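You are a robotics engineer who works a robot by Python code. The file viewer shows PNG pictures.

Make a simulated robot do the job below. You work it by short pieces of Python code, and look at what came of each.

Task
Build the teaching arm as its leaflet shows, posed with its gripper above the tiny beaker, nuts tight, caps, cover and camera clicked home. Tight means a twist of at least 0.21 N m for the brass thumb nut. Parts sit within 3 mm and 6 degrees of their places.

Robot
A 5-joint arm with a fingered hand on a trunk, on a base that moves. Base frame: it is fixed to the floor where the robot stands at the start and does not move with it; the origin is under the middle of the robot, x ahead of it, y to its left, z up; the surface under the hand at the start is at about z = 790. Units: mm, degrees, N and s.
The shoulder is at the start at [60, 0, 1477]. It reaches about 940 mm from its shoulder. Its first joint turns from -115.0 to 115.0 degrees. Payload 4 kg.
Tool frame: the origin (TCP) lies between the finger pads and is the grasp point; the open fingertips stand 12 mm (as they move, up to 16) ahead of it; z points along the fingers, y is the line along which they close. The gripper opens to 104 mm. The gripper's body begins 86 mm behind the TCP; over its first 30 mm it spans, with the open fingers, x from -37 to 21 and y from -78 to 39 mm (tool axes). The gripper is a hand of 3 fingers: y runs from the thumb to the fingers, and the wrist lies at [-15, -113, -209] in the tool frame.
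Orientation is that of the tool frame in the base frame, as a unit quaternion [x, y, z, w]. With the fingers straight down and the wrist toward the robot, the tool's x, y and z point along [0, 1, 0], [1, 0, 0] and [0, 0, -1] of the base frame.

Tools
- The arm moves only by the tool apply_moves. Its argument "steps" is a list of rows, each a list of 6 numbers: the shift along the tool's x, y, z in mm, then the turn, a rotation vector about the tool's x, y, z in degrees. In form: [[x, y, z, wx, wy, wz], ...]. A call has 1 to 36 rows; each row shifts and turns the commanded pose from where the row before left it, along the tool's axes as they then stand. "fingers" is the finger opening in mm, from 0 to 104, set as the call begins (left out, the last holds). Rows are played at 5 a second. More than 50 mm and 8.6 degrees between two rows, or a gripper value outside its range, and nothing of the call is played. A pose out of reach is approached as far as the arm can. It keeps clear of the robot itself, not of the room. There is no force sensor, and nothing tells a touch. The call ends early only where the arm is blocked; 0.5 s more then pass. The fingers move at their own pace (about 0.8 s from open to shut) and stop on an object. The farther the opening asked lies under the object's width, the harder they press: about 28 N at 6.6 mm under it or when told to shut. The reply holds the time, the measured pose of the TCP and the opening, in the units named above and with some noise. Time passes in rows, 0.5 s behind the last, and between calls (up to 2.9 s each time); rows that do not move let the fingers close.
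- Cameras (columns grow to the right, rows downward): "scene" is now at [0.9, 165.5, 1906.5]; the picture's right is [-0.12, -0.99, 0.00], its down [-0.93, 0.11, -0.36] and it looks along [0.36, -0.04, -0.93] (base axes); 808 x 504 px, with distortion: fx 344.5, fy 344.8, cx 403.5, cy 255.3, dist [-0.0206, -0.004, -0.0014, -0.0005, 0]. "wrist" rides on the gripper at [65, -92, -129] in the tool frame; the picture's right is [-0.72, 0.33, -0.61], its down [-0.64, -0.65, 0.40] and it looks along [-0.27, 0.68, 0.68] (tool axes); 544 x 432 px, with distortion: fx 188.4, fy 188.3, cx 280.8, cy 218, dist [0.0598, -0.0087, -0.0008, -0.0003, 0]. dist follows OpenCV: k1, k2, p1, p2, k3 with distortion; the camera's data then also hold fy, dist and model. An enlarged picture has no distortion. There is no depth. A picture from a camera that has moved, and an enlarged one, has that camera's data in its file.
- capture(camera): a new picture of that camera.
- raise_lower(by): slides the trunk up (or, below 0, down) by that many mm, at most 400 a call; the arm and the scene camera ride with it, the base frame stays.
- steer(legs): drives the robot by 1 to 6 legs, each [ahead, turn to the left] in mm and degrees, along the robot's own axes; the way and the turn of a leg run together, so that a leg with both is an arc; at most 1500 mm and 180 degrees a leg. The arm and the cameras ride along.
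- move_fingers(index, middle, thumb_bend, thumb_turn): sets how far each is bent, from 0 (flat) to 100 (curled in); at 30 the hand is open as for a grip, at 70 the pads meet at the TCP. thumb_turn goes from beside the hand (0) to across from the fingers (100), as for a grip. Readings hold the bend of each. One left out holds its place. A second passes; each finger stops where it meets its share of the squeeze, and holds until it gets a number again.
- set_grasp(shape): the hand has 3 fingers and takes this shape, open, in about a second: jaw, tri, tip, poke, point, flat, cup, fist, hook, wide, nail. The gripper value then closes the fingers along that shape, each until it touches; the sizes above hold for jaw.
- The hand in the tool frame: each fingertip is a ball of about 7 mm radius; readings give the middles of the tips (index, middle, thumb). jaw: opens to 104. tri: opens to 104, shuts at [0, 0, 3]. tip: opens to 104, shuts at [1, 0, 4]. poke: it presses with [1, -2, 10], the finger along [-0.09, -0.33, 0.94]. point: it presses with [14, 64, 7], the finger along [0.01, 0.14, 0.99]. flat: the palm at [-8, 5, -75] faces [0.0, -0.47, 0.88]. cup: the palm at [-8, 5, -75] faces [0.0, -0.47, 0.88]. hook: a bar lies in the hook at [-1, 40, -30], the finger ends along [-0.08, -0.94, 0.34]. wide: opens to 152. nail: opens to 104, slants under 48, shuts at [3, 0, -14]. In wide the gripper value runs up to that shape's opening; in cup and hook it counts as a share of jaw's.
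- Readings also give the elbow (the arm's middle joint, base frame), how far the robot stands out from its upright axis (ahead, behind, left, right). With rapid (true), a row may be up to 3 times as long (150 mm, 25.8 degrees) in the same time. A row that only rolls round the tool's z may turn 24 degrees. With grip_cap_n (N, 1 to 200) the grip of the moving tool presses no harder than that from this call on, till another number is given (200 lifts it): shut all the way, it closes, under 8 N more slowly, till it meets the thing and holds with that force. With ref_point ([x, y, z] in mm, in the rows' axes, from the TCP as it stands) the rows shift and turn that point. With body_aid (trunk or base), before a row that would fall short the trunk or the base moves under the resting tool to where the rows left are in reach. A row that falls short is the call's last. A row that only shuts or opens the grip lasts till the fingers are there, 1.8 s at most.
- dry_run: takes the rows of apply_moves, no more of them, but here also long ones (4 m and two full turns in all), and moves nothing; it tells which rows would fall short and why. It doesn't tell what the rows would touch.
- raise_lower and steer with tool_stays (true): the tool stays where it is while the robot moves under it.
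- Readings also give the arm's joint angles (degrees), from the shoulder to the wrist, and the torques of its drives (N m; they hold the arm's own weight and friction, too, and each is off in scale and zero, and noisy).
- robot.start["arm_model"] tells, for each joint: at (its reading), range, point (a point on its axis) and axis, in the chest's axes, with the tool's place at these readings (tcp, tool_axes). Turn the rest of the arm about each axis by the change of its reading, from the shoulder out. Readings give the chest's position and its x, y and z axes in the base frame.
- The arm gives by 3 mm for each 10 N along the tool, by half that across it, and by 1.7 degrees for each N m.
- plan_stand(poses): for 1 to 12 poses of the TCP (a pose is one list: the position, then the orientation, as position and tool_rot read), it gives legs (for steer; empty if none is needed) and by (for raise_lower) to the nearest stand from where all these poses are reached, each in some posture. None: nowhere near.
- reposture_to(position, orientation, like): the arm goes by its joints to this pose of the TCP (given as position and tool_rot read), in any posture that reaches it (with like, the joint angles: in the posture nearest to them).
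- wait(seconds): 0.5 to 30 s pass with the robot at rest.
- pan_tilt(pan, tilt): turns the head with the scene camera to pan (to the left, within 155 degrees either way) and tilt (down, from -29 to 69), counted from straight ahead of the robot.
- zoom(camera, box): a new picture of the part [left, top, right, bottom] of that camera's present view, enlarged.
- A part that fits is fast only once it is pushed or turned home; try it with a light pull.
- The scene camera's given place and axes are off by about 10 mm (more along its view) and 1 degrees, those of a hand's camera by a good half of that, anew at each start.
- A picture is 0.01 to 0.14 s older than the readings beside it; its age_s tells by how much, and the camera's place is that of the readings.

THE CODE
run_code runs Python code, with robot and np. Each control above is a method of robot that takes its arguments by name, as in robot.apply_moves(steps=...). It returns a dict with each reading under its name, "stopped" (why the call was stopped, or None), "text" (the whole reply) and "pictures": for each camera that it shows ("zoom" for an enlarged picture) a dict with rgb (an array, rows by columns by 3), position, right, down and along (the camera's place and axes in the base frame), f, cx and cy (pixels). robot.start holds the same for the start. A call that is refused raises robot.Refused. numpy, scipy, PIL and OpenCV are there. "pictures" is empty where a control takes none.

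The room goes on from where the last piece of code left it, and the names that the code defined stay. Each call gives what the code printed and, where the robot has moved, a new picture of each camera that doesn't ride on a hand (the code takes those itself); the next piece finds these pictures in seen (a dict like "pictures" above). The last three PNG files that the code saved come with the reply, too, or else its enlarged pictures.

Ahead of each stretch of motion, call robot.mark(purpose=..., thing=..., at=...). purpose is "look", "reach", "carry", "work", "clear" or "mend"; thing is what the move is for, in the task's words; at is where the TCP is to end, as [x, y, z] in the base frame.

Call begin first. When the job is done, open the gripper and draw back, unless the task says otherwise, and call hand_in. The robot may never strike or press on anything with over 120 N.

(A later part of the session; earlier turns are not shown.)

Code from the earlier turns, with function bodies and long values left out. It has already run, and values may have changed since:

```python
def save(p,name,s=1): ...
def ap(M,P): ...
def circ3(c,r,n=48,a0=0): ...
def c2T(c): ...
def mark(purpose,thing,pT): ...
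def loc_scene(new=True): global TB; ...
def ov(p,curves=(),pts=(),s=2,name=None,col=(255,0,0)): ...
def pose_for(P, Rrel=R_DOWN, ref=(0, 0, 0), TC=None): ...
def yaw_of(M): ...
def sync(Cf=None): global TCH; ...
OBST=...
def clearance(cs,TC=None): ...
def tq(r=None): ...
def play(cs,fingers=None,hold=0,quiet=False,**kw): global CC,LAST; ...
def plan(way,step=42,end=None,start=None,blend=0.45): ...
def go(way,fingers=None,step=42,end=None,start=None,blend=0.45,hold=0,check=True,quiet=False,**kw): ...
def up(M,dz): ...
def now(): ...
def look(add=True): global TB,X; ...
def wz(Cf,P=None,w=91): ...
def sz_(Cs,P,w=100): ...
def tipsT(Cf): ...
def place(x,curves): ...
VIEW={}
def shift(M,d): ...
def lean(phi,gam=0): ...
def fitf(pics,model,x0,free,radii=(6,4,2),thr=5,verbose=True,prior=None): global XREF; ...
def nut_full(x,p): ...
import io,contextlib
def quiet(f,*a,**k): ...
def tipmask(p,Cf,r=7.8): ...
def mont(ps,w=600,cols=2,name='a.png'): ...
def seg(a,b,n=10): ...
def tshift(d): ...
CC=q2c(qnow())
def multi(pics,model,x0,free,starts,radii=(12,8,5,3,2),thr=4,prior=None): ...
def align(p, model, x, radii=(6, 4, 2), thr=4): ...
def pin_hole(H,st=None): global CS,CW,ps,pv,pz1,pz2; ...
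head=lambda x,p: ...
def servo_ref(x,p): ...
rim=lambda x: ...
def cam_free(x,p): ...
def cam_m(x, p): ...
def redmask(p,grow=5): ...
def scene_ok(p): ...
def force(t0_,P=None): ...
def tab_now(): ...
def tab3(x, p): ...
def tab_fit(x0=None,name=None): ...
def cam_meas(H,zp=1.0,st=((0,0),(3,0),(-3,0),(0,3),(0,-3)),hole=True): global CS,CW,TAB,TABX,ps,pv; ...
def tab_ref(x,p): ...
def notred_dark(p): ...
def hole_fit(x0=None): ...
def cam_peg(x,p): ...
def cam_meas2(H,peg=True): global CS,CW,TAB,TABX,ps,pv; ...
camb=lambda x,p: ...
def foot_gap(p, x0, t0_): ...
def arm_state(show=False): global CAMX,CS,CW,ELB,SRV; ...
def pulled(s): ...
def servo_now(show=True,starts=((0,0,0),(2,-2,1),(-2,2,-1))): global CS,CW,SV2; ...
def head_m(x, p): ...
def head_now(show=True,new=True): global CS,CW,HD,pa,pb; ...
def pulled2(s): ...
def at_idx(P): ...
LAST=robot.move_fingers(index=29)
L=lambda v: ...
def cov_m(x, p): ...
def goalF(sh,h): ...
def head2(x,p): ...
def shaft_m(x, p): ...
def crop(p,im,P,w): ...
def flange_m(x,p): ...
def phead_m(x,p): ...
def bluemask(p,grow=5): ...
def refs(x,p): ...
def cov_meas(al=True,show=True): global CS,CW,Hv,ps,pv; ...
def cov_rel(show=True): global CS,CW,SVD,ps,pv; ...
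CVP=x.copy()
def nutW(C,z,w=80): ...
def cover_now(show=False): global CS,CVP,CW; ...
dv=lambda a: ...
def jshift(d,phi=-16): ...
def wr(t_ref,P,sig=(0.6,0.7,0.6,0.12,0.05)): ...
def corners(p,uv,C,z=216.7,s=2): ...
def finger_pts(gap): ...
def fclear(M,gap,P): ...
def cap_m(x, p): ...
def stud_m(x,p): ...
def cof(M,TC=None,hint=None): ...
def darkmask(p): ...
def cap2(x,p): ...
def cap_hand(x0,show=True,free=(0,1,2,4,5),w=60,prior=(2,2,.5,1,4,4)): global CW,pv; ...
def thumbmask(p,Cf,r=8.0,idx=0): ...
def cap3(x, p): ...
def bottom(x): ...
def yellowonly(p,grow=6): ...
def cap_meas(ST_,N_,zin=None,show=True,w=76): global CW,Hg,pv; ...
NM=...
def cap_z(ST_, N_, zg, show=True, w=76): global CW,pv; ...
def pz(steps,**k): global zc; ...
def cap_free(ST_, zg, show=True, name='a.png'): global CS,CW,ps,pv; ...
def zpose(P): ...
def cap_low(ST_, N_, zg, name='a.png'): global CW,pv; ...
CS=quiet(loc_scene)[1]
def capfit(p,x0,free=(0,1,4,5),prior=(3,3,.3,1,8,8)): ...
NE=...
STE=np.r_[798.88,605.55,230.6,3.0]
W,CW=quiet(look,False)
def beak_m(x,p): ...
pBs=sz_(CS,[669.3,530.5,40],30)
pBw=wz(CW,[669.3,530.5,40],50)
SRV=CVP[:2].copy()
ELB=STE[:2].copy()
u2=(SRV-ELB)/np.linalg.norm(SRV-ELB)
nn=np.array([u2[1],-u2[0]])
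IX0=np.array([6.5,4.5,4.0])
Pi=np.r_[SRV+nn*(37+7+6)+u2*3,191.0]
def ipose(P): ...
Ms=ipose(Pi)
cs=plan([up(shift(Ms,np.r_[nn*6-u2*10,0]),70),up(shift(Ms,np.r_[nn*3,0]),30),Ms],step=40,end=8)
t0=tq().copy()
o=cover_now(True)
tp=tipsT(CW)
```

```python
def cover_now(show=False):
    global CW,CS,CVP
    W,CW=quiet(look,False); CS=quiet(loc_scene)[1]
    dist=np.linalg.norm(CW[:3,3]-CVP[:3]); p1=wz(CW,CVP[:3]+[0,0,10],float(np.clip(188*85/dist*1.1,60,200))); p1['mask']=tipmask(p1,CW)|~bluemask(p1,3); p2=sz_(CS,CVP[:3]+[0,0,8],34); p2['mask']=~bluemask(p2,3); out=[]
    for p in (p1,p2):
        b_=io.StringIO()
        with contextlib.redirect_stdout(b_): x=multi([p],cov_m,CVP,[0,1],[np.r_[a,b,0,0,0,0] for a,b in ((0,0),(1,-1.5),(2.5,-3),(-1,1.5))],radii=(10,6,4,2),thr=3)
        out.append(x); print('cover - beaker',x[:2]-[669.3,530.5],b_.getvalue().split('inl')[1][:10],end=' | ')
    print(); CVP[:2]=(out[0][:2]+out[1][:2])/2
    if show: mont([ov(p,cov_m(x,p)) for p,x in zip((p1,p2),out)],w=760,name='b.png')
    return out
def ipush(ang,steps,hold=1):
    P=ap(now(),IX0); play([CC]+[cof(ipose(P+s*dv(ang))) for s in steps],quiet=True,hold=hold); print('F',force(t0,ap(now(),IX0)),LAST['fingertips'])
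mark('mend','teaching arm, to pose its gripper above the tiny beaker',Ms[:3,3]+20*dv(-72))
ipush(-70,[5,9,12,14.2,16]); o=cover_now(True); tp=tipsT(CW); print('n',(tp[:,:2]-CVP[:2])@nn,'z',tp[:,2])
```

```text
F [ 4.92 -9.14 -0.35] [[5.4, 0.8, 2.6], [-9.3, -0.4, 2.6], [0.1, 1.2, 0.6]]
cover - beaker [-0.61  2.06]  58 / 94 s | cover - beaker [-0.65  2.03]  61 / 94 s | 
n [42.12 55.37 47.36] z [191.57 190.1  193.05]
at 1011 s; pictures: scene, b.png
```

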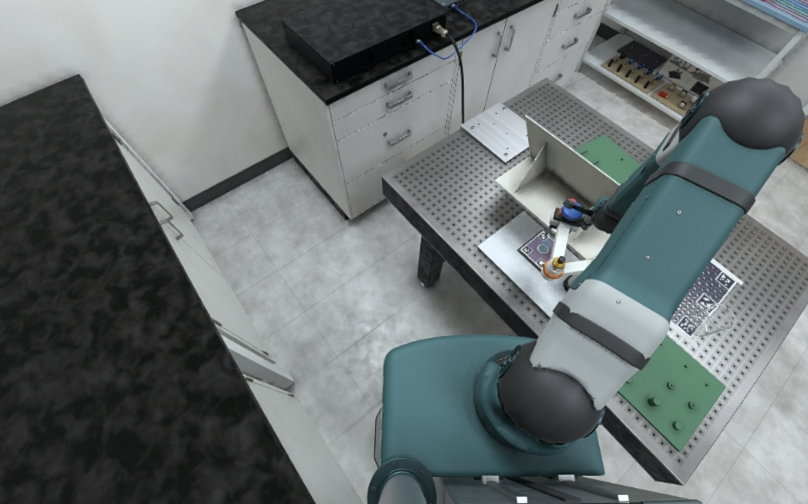

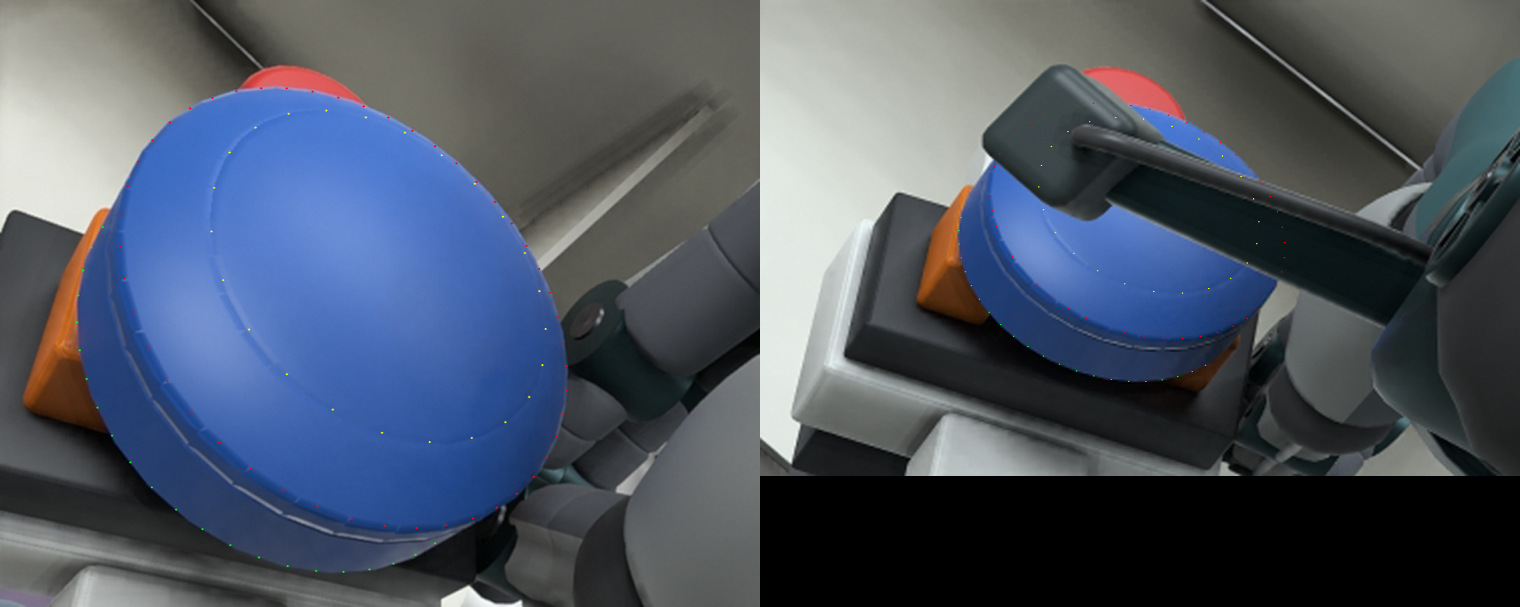

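```python
ipush(-104,[2.3,4.5]); o=cover_now(True)
```

```text
F [  4.38 -17.83  -0.64] [[6.6, -0.4, 3.1], [-9.3, -0.4, 2.6], [-0.9, 0.6, 0.1]]
cover - beaker [2.01 1.09]  58 / 94 s | cover - beaker [2.19 0.95]  58 / 94 s |
at 1011 s; pictures: scene, b.png
```

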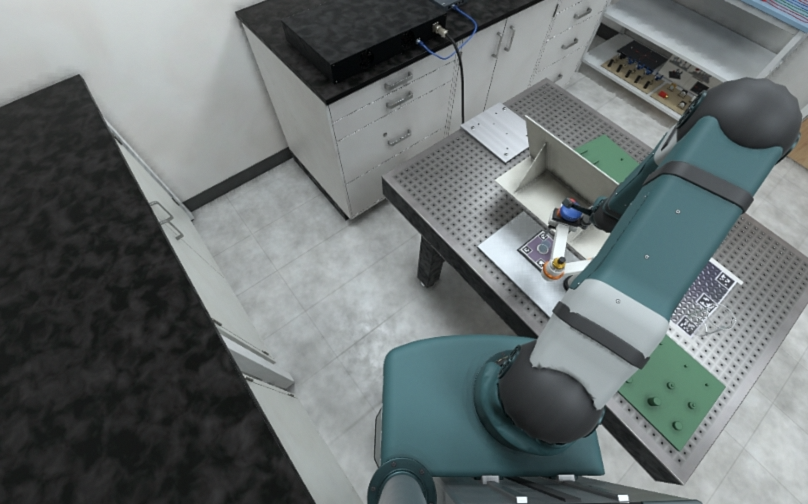

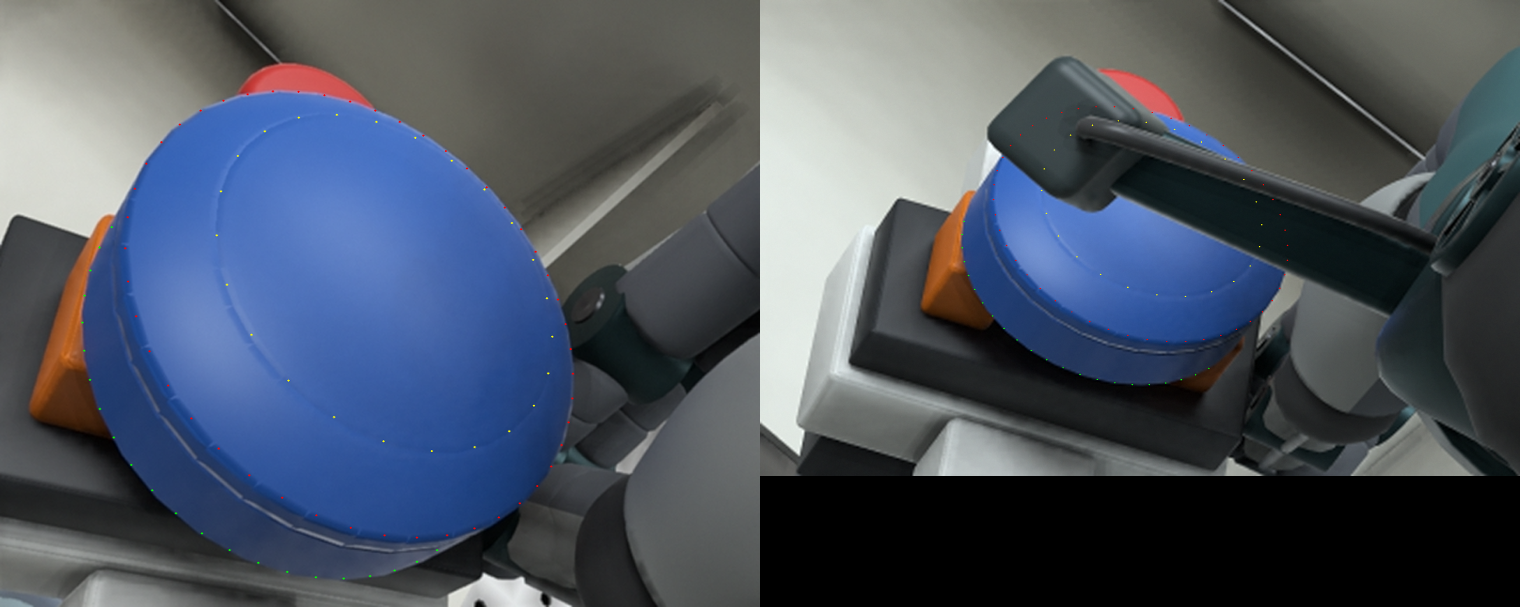

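```python
def joints(c=None):
    d=(CVP[:2] if c is None else c)-np.array([669.2,530.5]); a=np.degrees(np.linalg.solve(np.array([[140,75],[-17,-130.]]),d)); print('link 1 off %.2f, link 2 (rel) off %.2f deg'%tuple(a))
joints()
ipush(-132,[2.5,5]); o=cover_now(True); joints(); tp=tipsT(CW); print('n',(tp[:,:2]-CVP[:2])@nn,'u',(tp[:,:2]-CVP[:2])@u2,'z',tp[:,2])
```

```text
link 1 off 1.23, link 2 (rel) off -0.61 deg
F [  0.22 -23.01  -1.13] [[5.0, -2.4, 2.5], [-9.3, -0.4, 2.6], [-0.4, 0.1, 0.3]]
cover - beaker [4.25 0.2 ]  58 / 94 s | cover - beaker [4.38 0.13]  57 / 94 s | 
link 1 off 1.99, link 2 (rel) off -0.33 deg
n [40.92 54.99 47.02] u [ 9.7   6.76 10.12] z [190.81 189.38 192.52]
at 1012 s; pictures: scene, b.png
```

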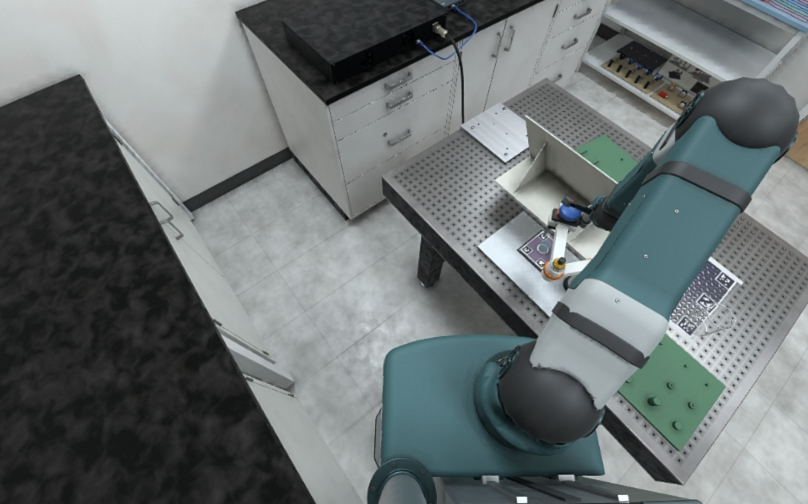

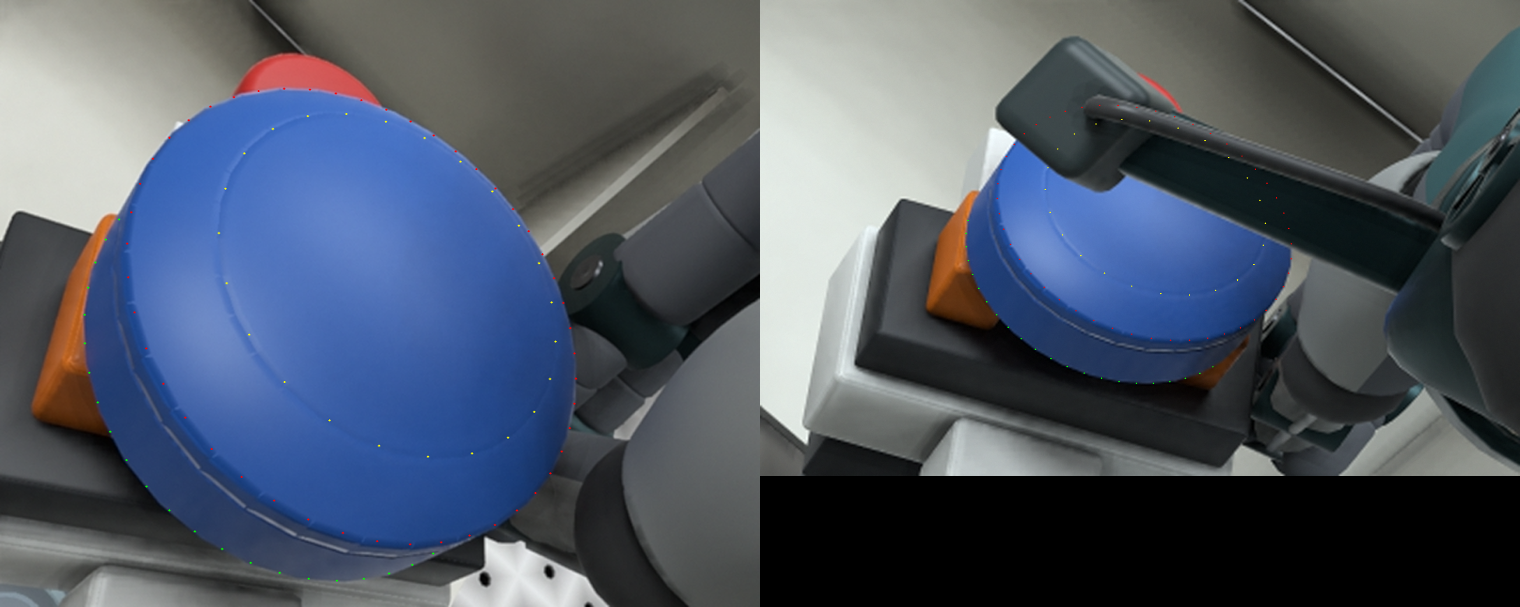

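```python
ipush(100,[4,9,14,18],hold=0); o=cover_now(True); joints(); tp=tipsT(CW); print('n',(tp[:,:2]-CVP[:2])@nn)
pE=sz_(CS,np.r_[ELB+[2,4],215],24); pE['mask']=yellowonly(pE)
NE=multi([pE],nut_full,np.r_[ELB+[2,4],NE[2:]],[0,1,3],[np.r_[a,b,0,c,0,0] for a,b,c in ((0,0,0),(-1,-2,3),(1,1.5,3))],radii=(10,6,4,2)); ov(pE,nut_full(NE,pE),name='a.png',s=1.3)
ELB=NE[:2].copy(); a1=np.degrees(np.arctan2(ELB[1]-670.45,ELB[0]-685.9)); a2=np.degrees(np.arctan2(CVP[1]-ELB[1],CVP[0]-ELB[0])); print('link1 %.2f link2 %.2f rel %.2f'%(a1,a2,a2-a1))
```

```text
F [ 0.19 -0.73 -0.14] [[6.4, -1.5, 1.9], [-9.3, -0.4, 2.6], [-0.4, 0.1, 0.3]]
cover - beaker [3.33 2.11]  64 / 94 s | cover - beaker [3.47 2.01]  64 / 94 s | 
link 1 off 2.06, link 2 (rel) off -1.18 deg
n [51.3  66.2  58.32]
fit [801.54 610.35 217.08  25.88   0.     0.    15.02  14.06   4.99   8.45] inl 88 / 124 sd [0.02 0.02 0.45]
link1 -27.46 link2 -148.88 rel -121.41
at 1014 s; pictures: scene, b.png, a.png
```

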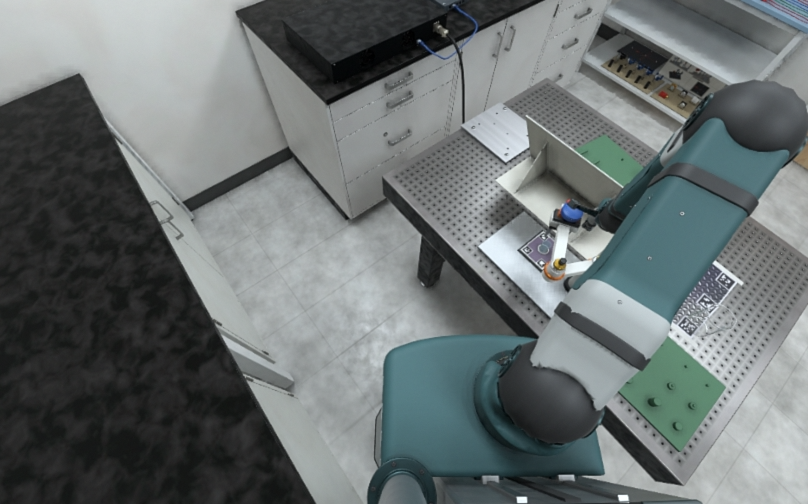

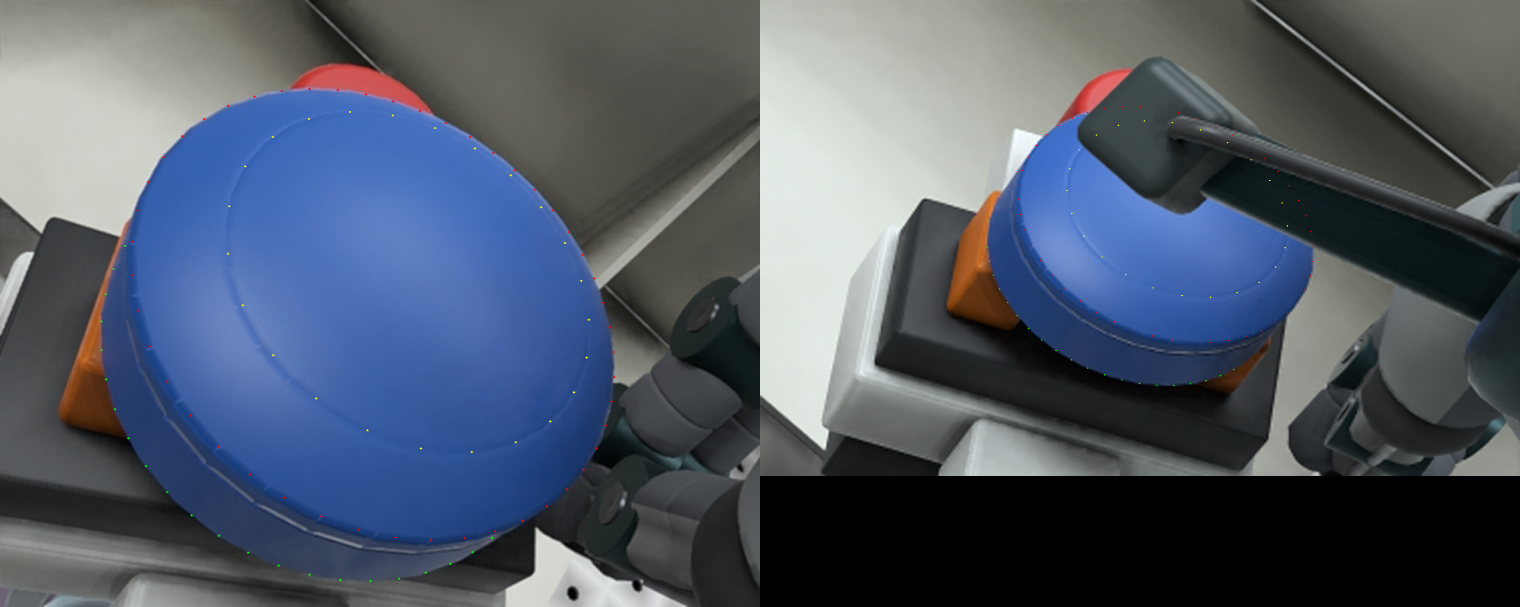

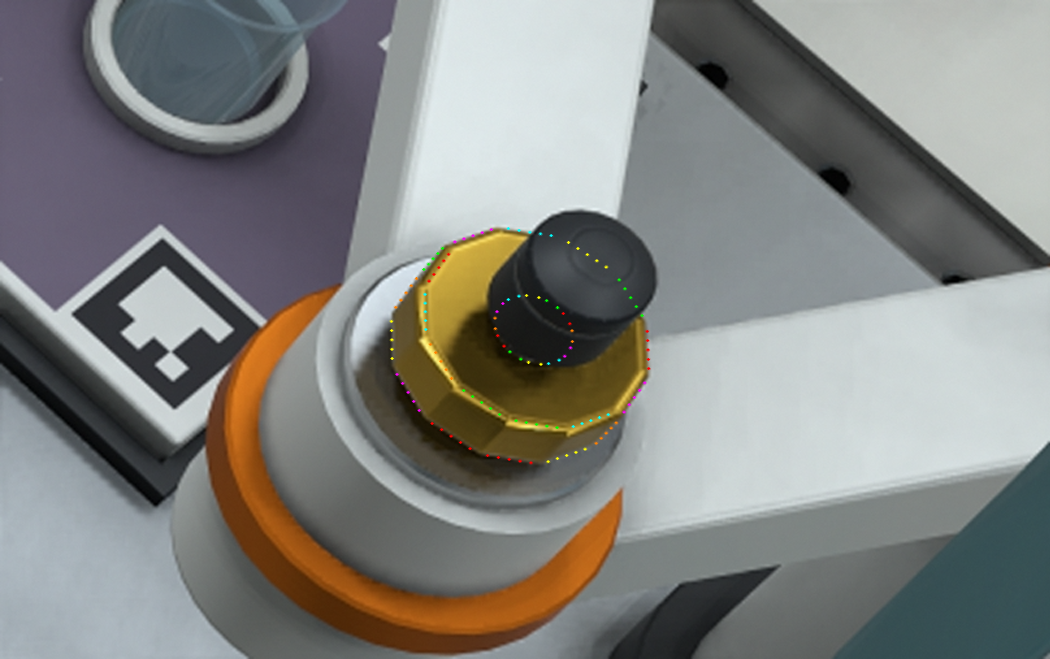

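```python
SRV=CVP[:2].copy(); u2=(SRV-ELB)/np.linalg.norm(SRV-ELB); nn=np.array([u2[1],-u2[0]])
KC=SRV-18.8*u2+37*nn; print('corner',KC,'from post %.1f'%np.degrees(np.arctan2(KC[1]-670.45,KC[0]-685.9)))
OBST['servo']=np.vstack([place(np.r_[SRV,212,np.degrees(np.arctan2(nn[1],nn[0])),0,0],[np.array([(a,b,c) for a in np.linspace(-36,36,13) for b in (-18,-9,0,9,18) for c in (0,-13,-32)])])[0],circ3(np.r_[SRV+42*u2,222],13,10),circ3(np.r_[SRV,243],27,30),circ3(np.r_[SRV,229],27,30),circ3(np.r_[SRV,249],15,8)])
COV=np.vstack([circ3(np.r_[SRV,z_],27,48) for z_ in (229,236,243)])
IX0=np.array([6.0,-1.0,2.3]); Ps=np.r_[KC,190.5]+13*dv(78)
for ph in (6,10,14):
    M=pose_for(np.r_[KC,190.5]+3*dv(78),lean(ph,-0.9),IX0); print(ph,'yaw %.0f'%yaw_of(M),clearance([cof(M)]),'fingers-cover %.1f'%fclear(M,-10,COV))
pM=sz_(CS,[685.8,670.5,192],18); pM['mask']=yellowonly(pM)
print('main nut before/now'); a_=fitf([VIEW['studM'][0]],nut_full,NM,[0,1,3],radii=(4,3,2),thr=4); b_=fitf([pM],nut_full,NM,[0,1,3],radii=(6,4,2),thr=4); ov(pM,nut_full(b_,pM),name='a.png',s=1.3)
```

```text
corner [669.67 573.95] from post -99.5
6 yaw 187 {'leaflet': (89, 'palm'), 'post': (69, 'palm'), 'link1': (76, 'palm'), 'link2': (38, 'palm'), 'servo': (9, 'palm'), 'estud': (62, 'wrist')} fingers-cover 17.7
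10 yaw 182 {'leaflet': (91, 'palm'), 'post': (64, 'palm'), 'link1': (70, 'palm'), 'link2': (38, 'palm'), 'servo': (14, 'palm'), 'estud': (59, 'wrist')} fingers-cover 21.5
14 yaw 176 {'leaflet': (93, 'palm'), 'post': (58, 'palm'), 'link1': (65, 'palm'), 'link2': (39, 'palm'), 'servo': (18, 'palm'), 'estud': (54, 'wrist')} fingers-cover 24.0
main nut before/now
fit [685.65 670.52 188.6   23.39   0.     0.    15.02  14.06   4.99   8.45] inl 105 / 124 sd [0.03 0.02 0.51]
fit [686.81 670.82 188.6   29.2    0.     0.    15.02  14.06   4.99   8.45] inl 15 / 124 sd [0.21 0.05 1.48]
at 1014 s; pictures: a.png
```

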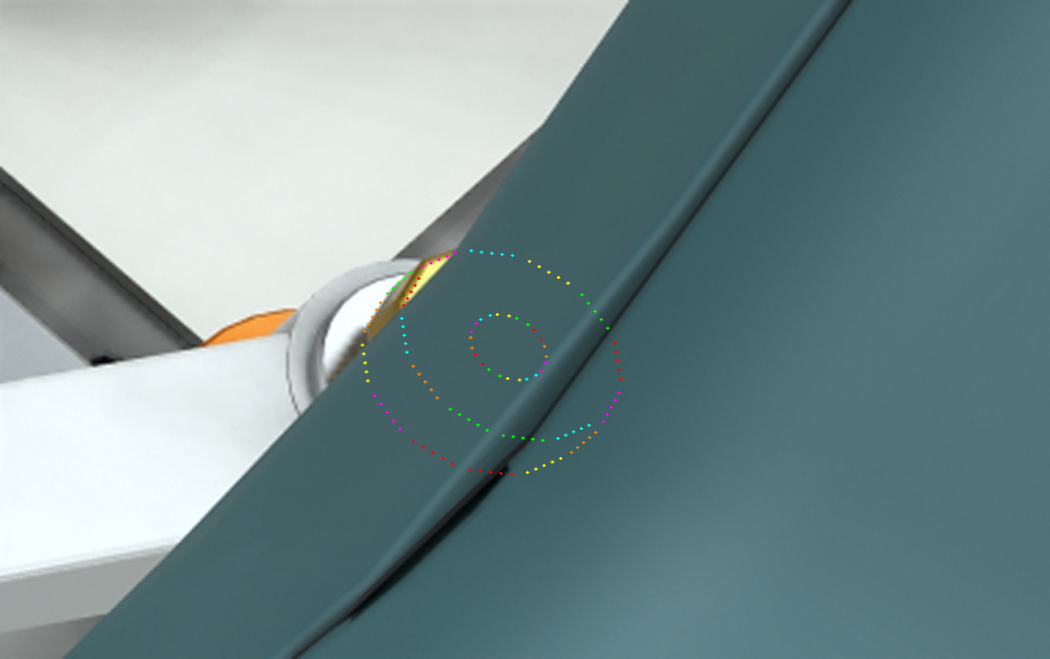

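```python
def ipose(P): return pose_for(np.array(P,float),lean(8,-0.9),IX0)
mid=np.r_[SRV+nn*52-u2*16,190.5]; mark('mend','teaching arm, to pose its gripper above the tiny beaker',ipose(Ps-16*dv(78))[:3,3])
go([ipose(mid),ipose(Ps)],step=16,end=6,quiet=True,hold=1,check=False); t0=tq().copy()
W,CW=quiet(look,False); tp=tipsT(CW); d=tp[:,:2]-KC; print('from corner: dist',np.hypot(*d.T),'dir',np.degrees(np.arctan2(d[:,1],d[:,0])),'z',tp[:,2],LAST['fingertips'])
p=wz(CW,np.r_[KC,195],100); ov(p,[seg(np.r_[KC,180],np.r_[KC,199.7],12)],pts=[tp[0]],name='a.png')
```

```text
from corner: dist [12.7  27.46 18.98] dir [70.8  85.49 83.33] z [191.01 188.25 191.72] [[6.4, -1.5, 1.9], [-9.3, -0.4, 2.6], [-0.4, 0.1, 0.3]]
at 1015 s; pictures: scene, a.png
```

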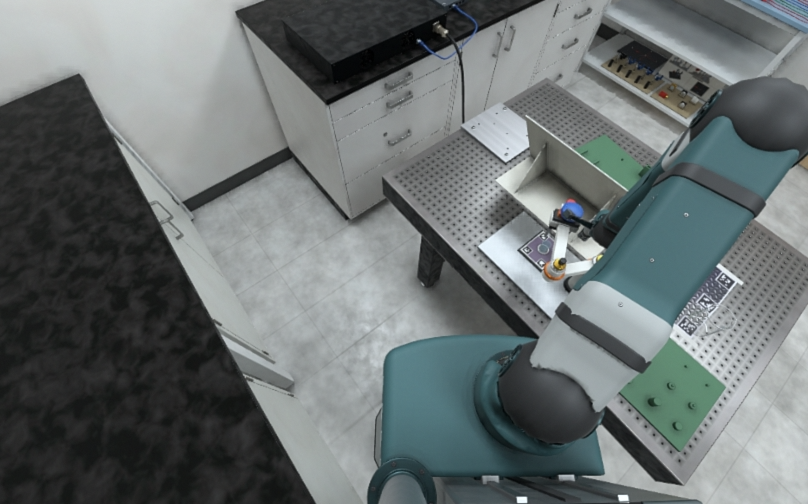

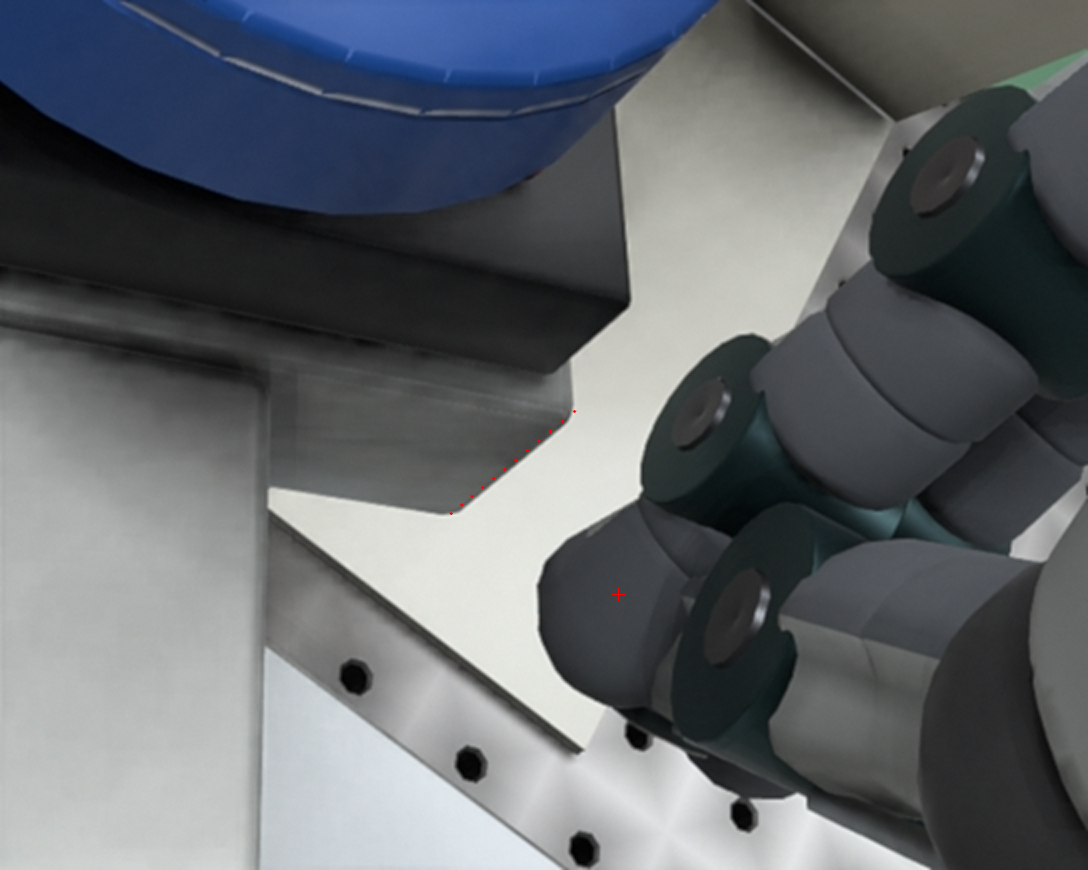

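```python
def state():
    o=cover_now(True); joints(); tp=tipsT(CW); K=CVP[:2]-18.8*u2+37*nn; d=tp[0,:2]-K; print('index from corner %.1f at %.0f deg, z %.1f'%(np.hypot(*d),np.degrees(np.arctan2(d[1],d[0])),tp[0,2]))
    ov(wz(CW,np.r_[K,195],100),[seg(np.r_[K,180],np.r_[K,199.7],12)],pts=[tp[0]],name='a.png')
ipush(-110,[4,7.5,10,12,14]); state()
```

```text
F [  0.72 -21.72  -0.13] [[4.7, -1.9, 2.5], [-9.3, -0.4, 2.6], [-0.9, 0.3, 1.3]]
cover - beaker [4.57 0.23]  73 / 94 s | cover - beaker [4.2  0.35]  63 / 94 s | 
link 1 off 2.05, link 2 (rel) off -0.39 deg
index from corner 5.8 at 85 deg, z 189.8
at 1016 s; pictures: scene, b.png, a.png
```

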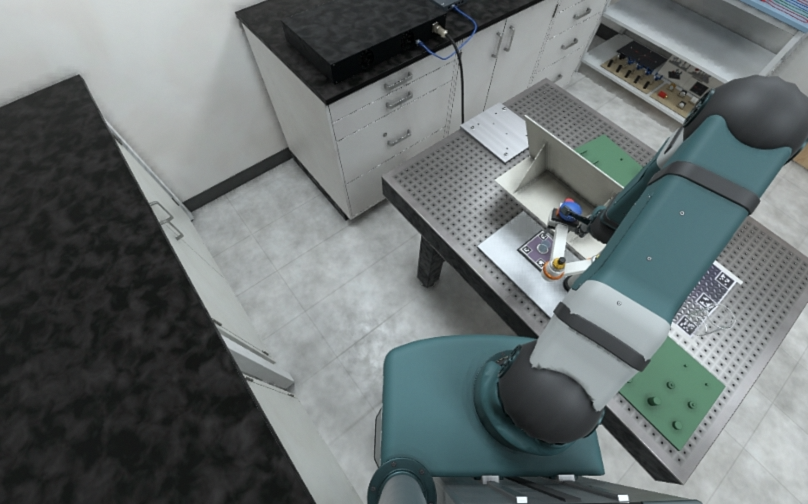

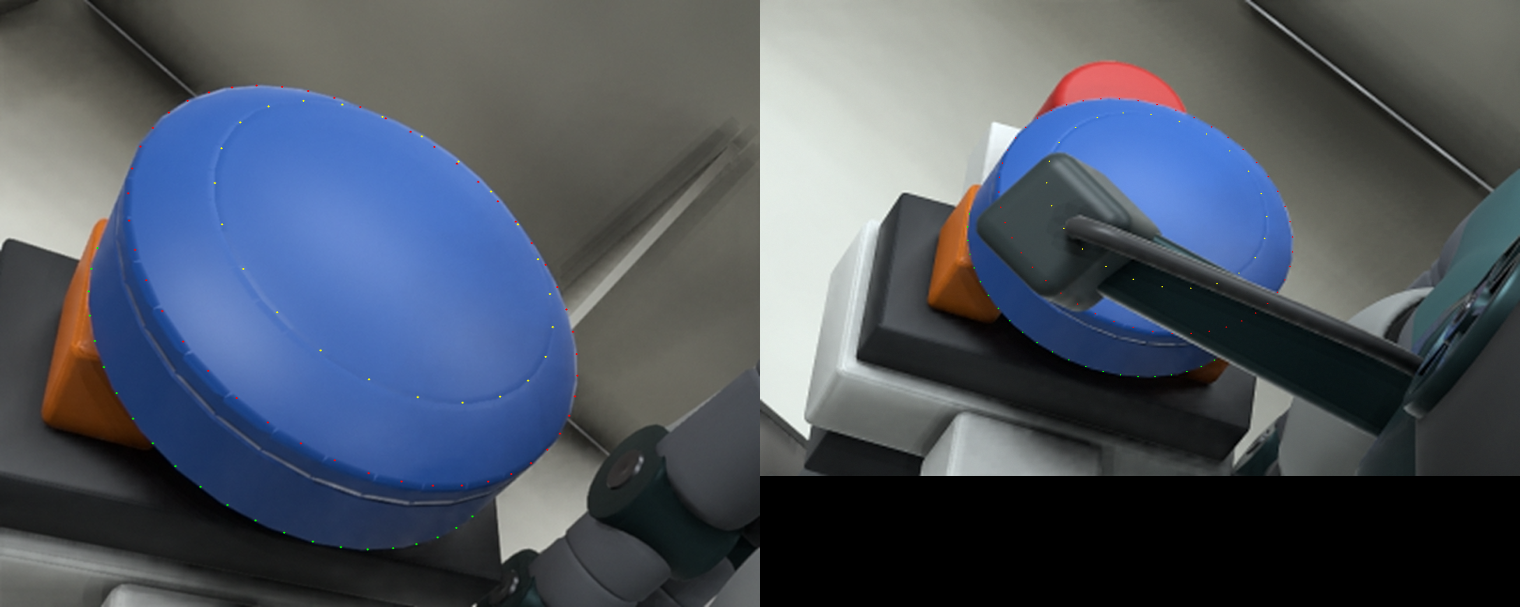

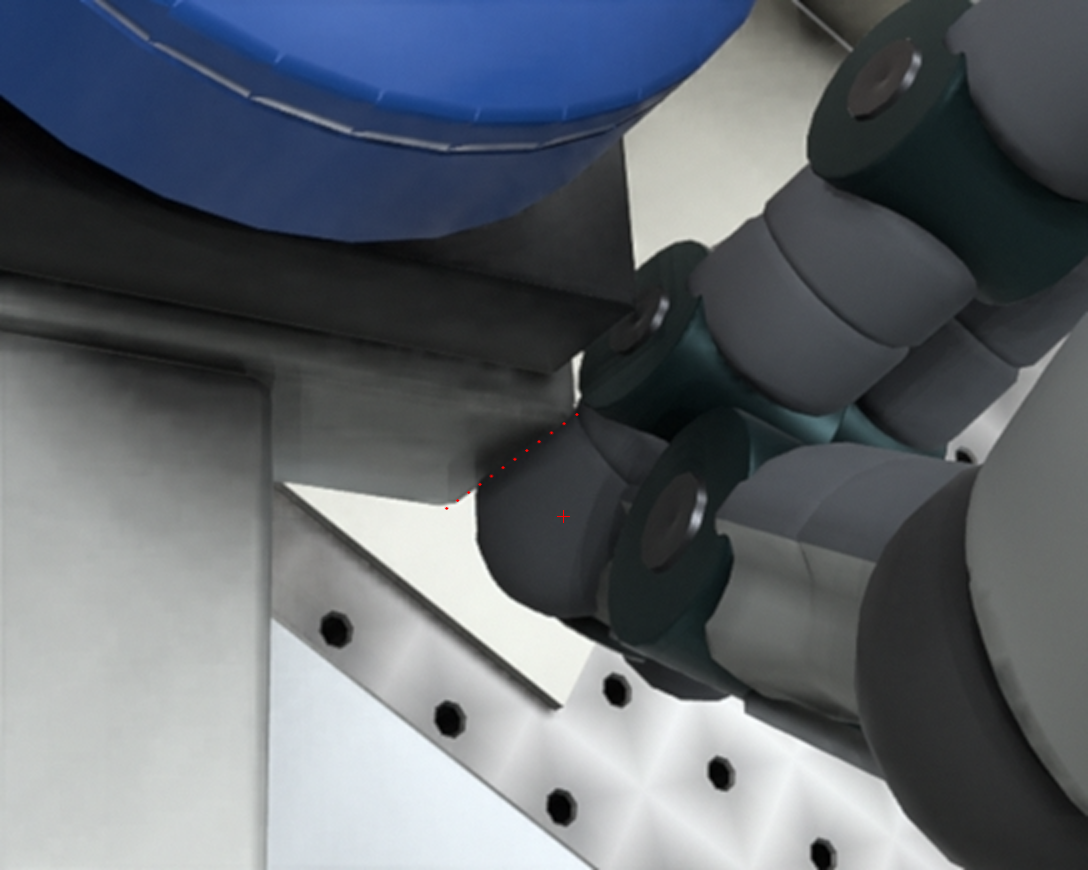

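```python
ipush(-116,[1.8,3.5]); state()
```

```text
F [ -1.26 -30.9   -1.76] [[4.5, -3.0, 1.6], [-9.3, -0.4, 2.6], [-0.9, 0.3, 1.3]]
cover - beaker [ 4.75 -0.53]  77 / 94 s | cover - beaker [ 4.7  -0.66]  61 / 94 s | 
link 1 off 1.97, link 2 (rel) off 0.00 deg
index from corner 6.0 at 84 deg, z 190.5
at 1017 s; pictures: scene, b.png, a.png
```

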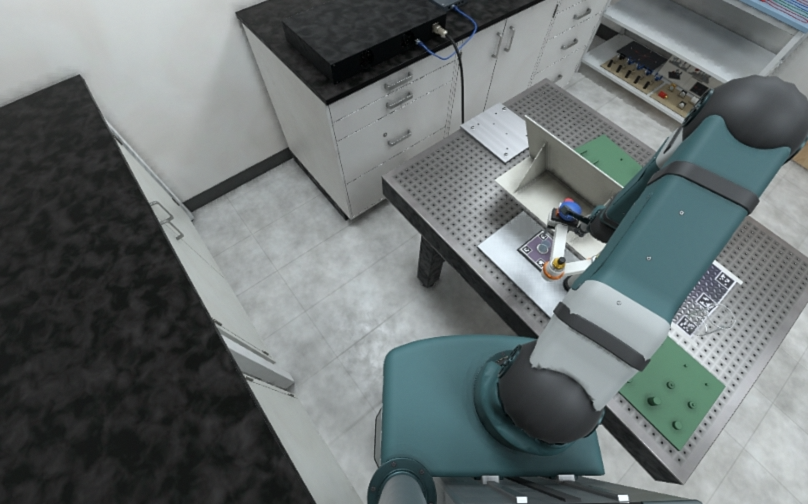

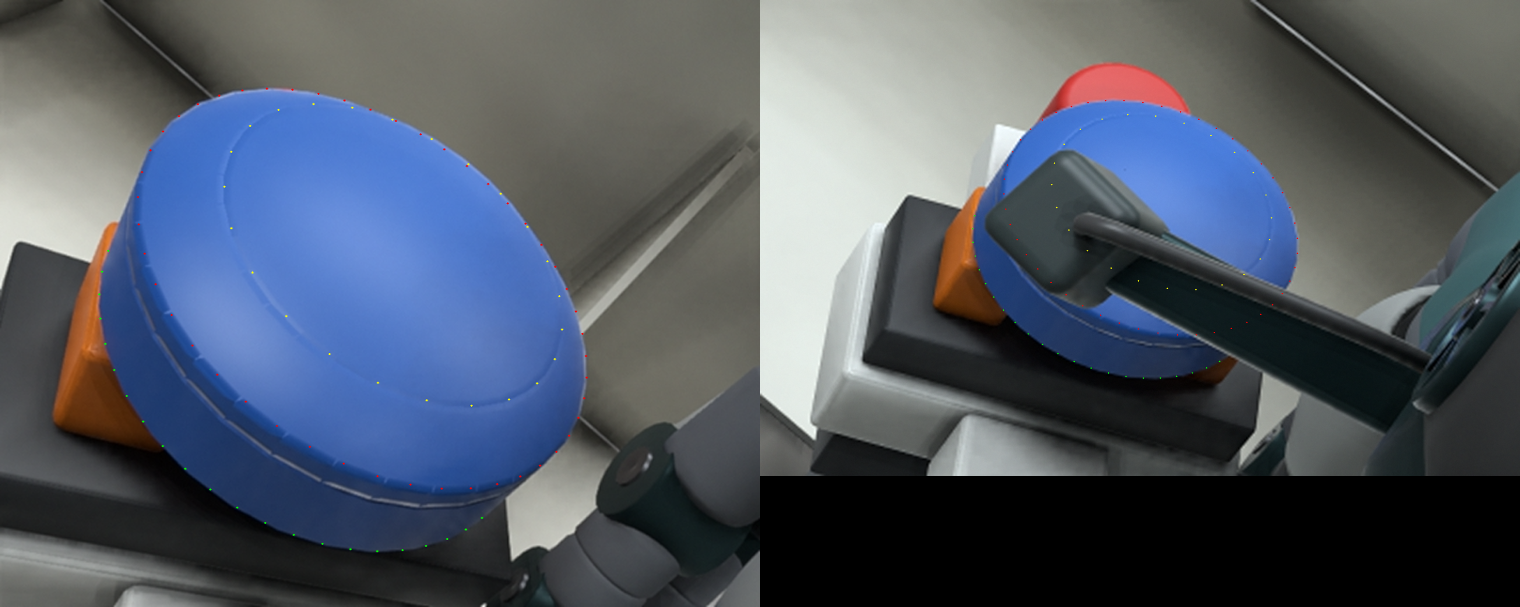

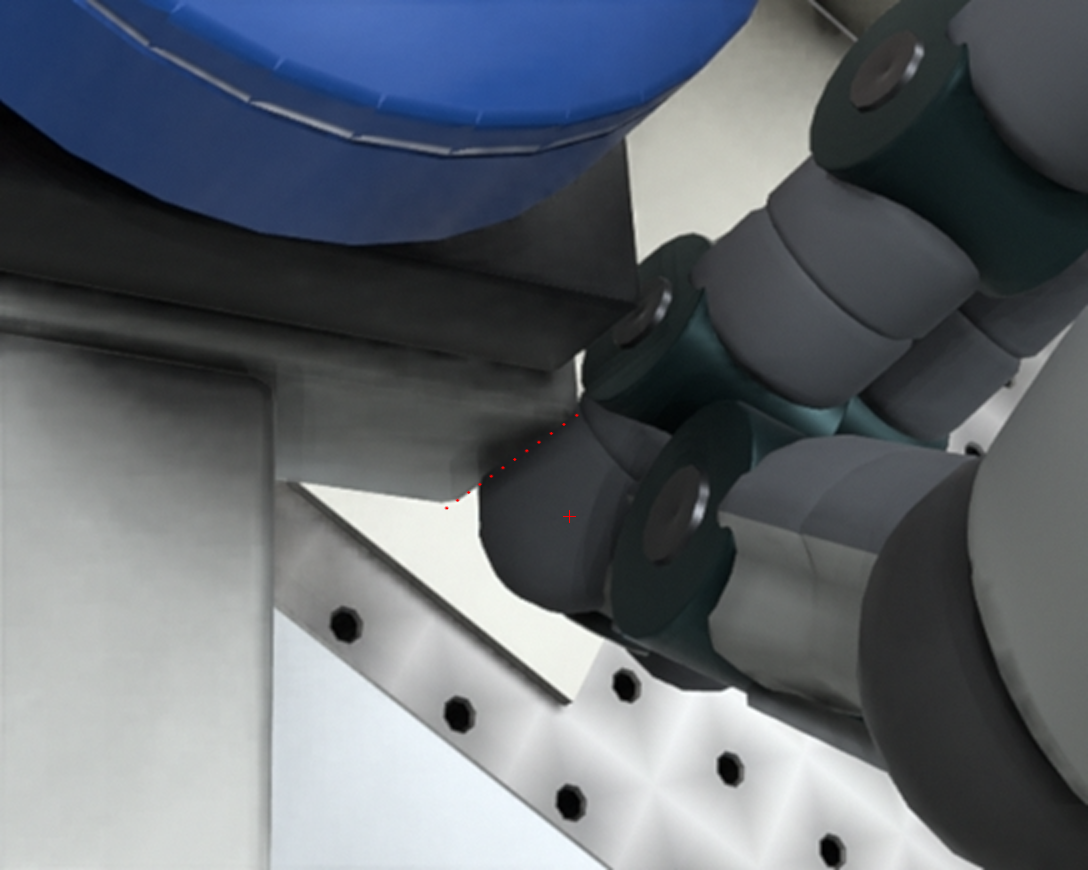

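```python
ipush(72,[4,9,13.5],hold=0); o=cover_now(); joints()
SRV=CVP[:2].copy(); KC=SRV-18.8*u2+37*nn
def ipose(P): return pose_for(np.array(P,float),lean(15,-0.9),IX0)
IX0=np.array([5.5,-2.0,2.0]); Ps=np.r_[KC,190]+11*dv(42); M=ipose(Ps-9*dv(42))
FLG=place(np.r_[SRV,212.5,np.degrees(np.arctan2(nn[1],nn[0])),0,0],[np.array([(34.7,b,c) for b in np.linspace(-16.7,16.7,12) for c in (0,-4,-8,-12)]+[(a,b,c) for a in np.linspace(10,34.7,10) for b in (-16.7,16.7) for c in (0,-4,-8,-12)])])[0]
print(clearance([cof(M)]),'fingers-cover %.1f'%fclear(M,-18,COV),'fingers-flange %.1f'%fclear(ipose(Ps-5*dv(42)),-18,FLG))
go([ipose(Ps)],step=8,quiet=True,hold=1,check=False); t0=tq().copy(); state()
```

```text
F [-0.68  0.27 -0.1 ] [[4.8, -1.8, 1.7], [-9.3, -0.4, 2.6], [-0.9, 0.3, 1.3]]
cover - beaker [3.26 1.5 ]  69 / 94 s | cover - beaker [3.33 1.27]  61 / 94 s | 
link 1 off 1.85, link 2 (rel) off -0.85 deg
{'leaflet': (94, 'palm'), 'post': (58, 'palm'), 'link1': (65, 'palm'), 'link2': (38, 'palm'), 'servo': (17, 'palm'), 'estud': (53, 'wrist')} fingers-cover 21.1 fingers-flange 2.5
cover - beaker [3.57 1.02]  74 / 94 s | cover - beaker [3.3  1.21]  58 / 94 s | 
link 1 off 1.84, link 2 (rel) off -0.73 deg
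index from corner 13.1 at 43 deg, z 190.5
at 1019 s; pictures: scene, b.png, a.png
```

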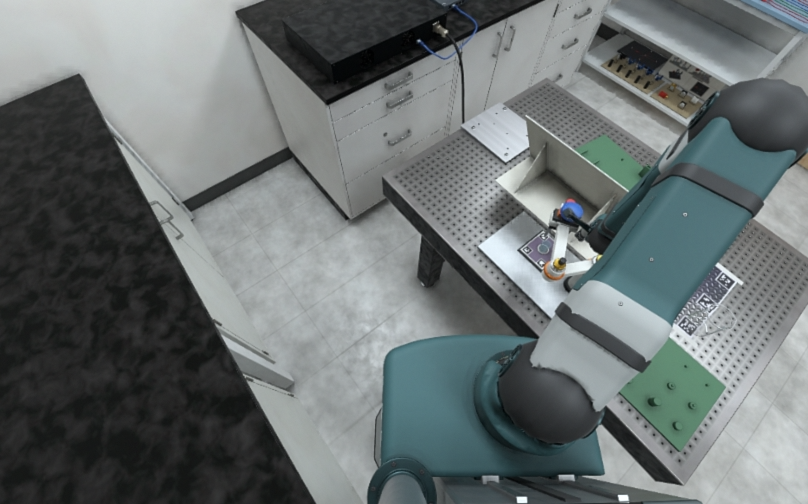

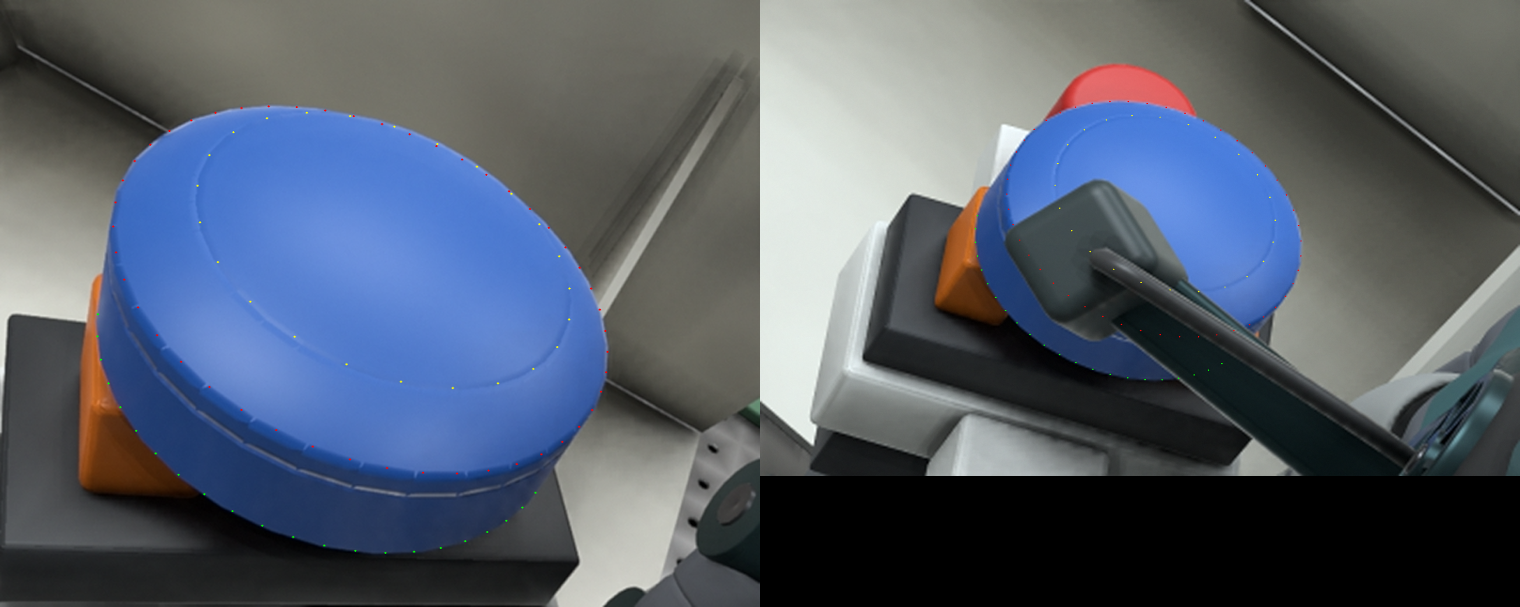

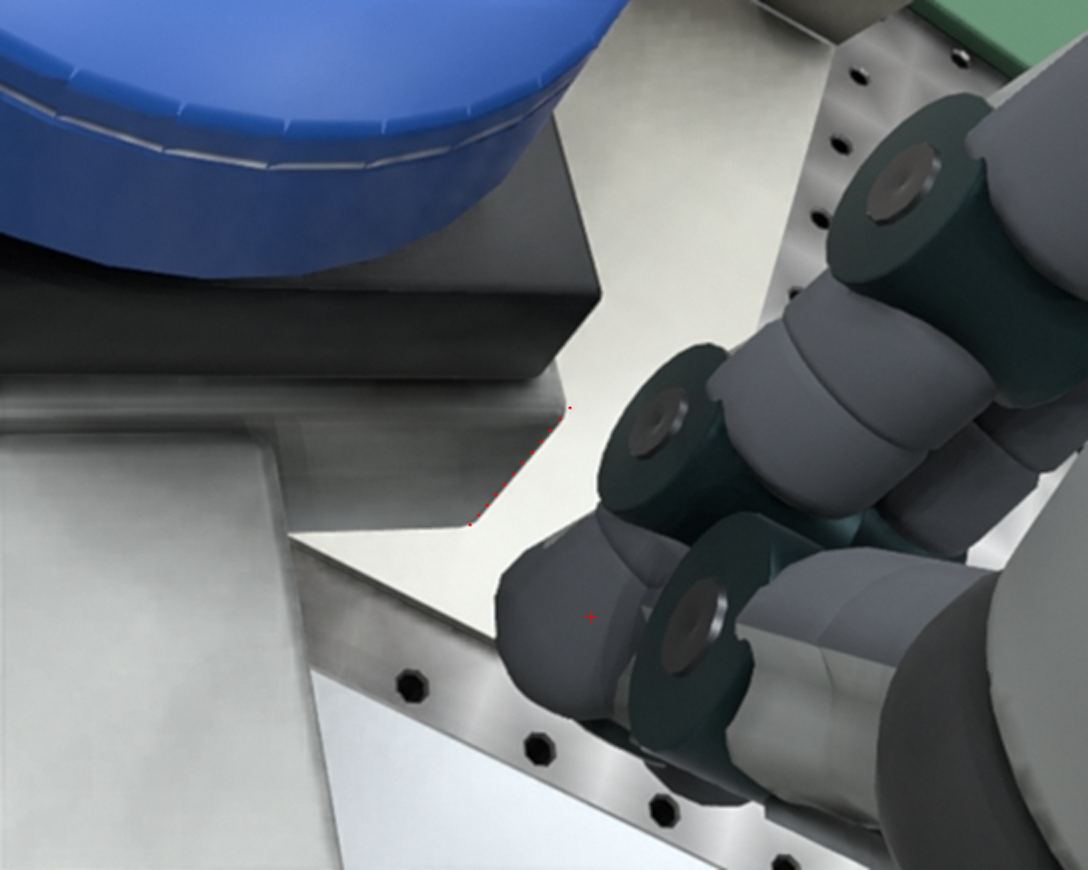

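```python
ipush(-141,[4,7.5,10,12]); state()
```

```text
F [ -5.84 -17.31  -2.96] [[4.7, -4.3, 1.6], [-9.3, -0.4, 2.6], [-0.9, 0.3, 1.3]]
cover - beaker [ 3.38 -0.01]  76 / 94 s | cover - beaker [3.01 0.09]  71 / 94 s | 
link 1 off 1.46, link 2 (rel) off -0.21 deg
index from corner 8.5 at 43 deg, z 189.8
at 1020 s; pictures: scene, b.png, a.png
```

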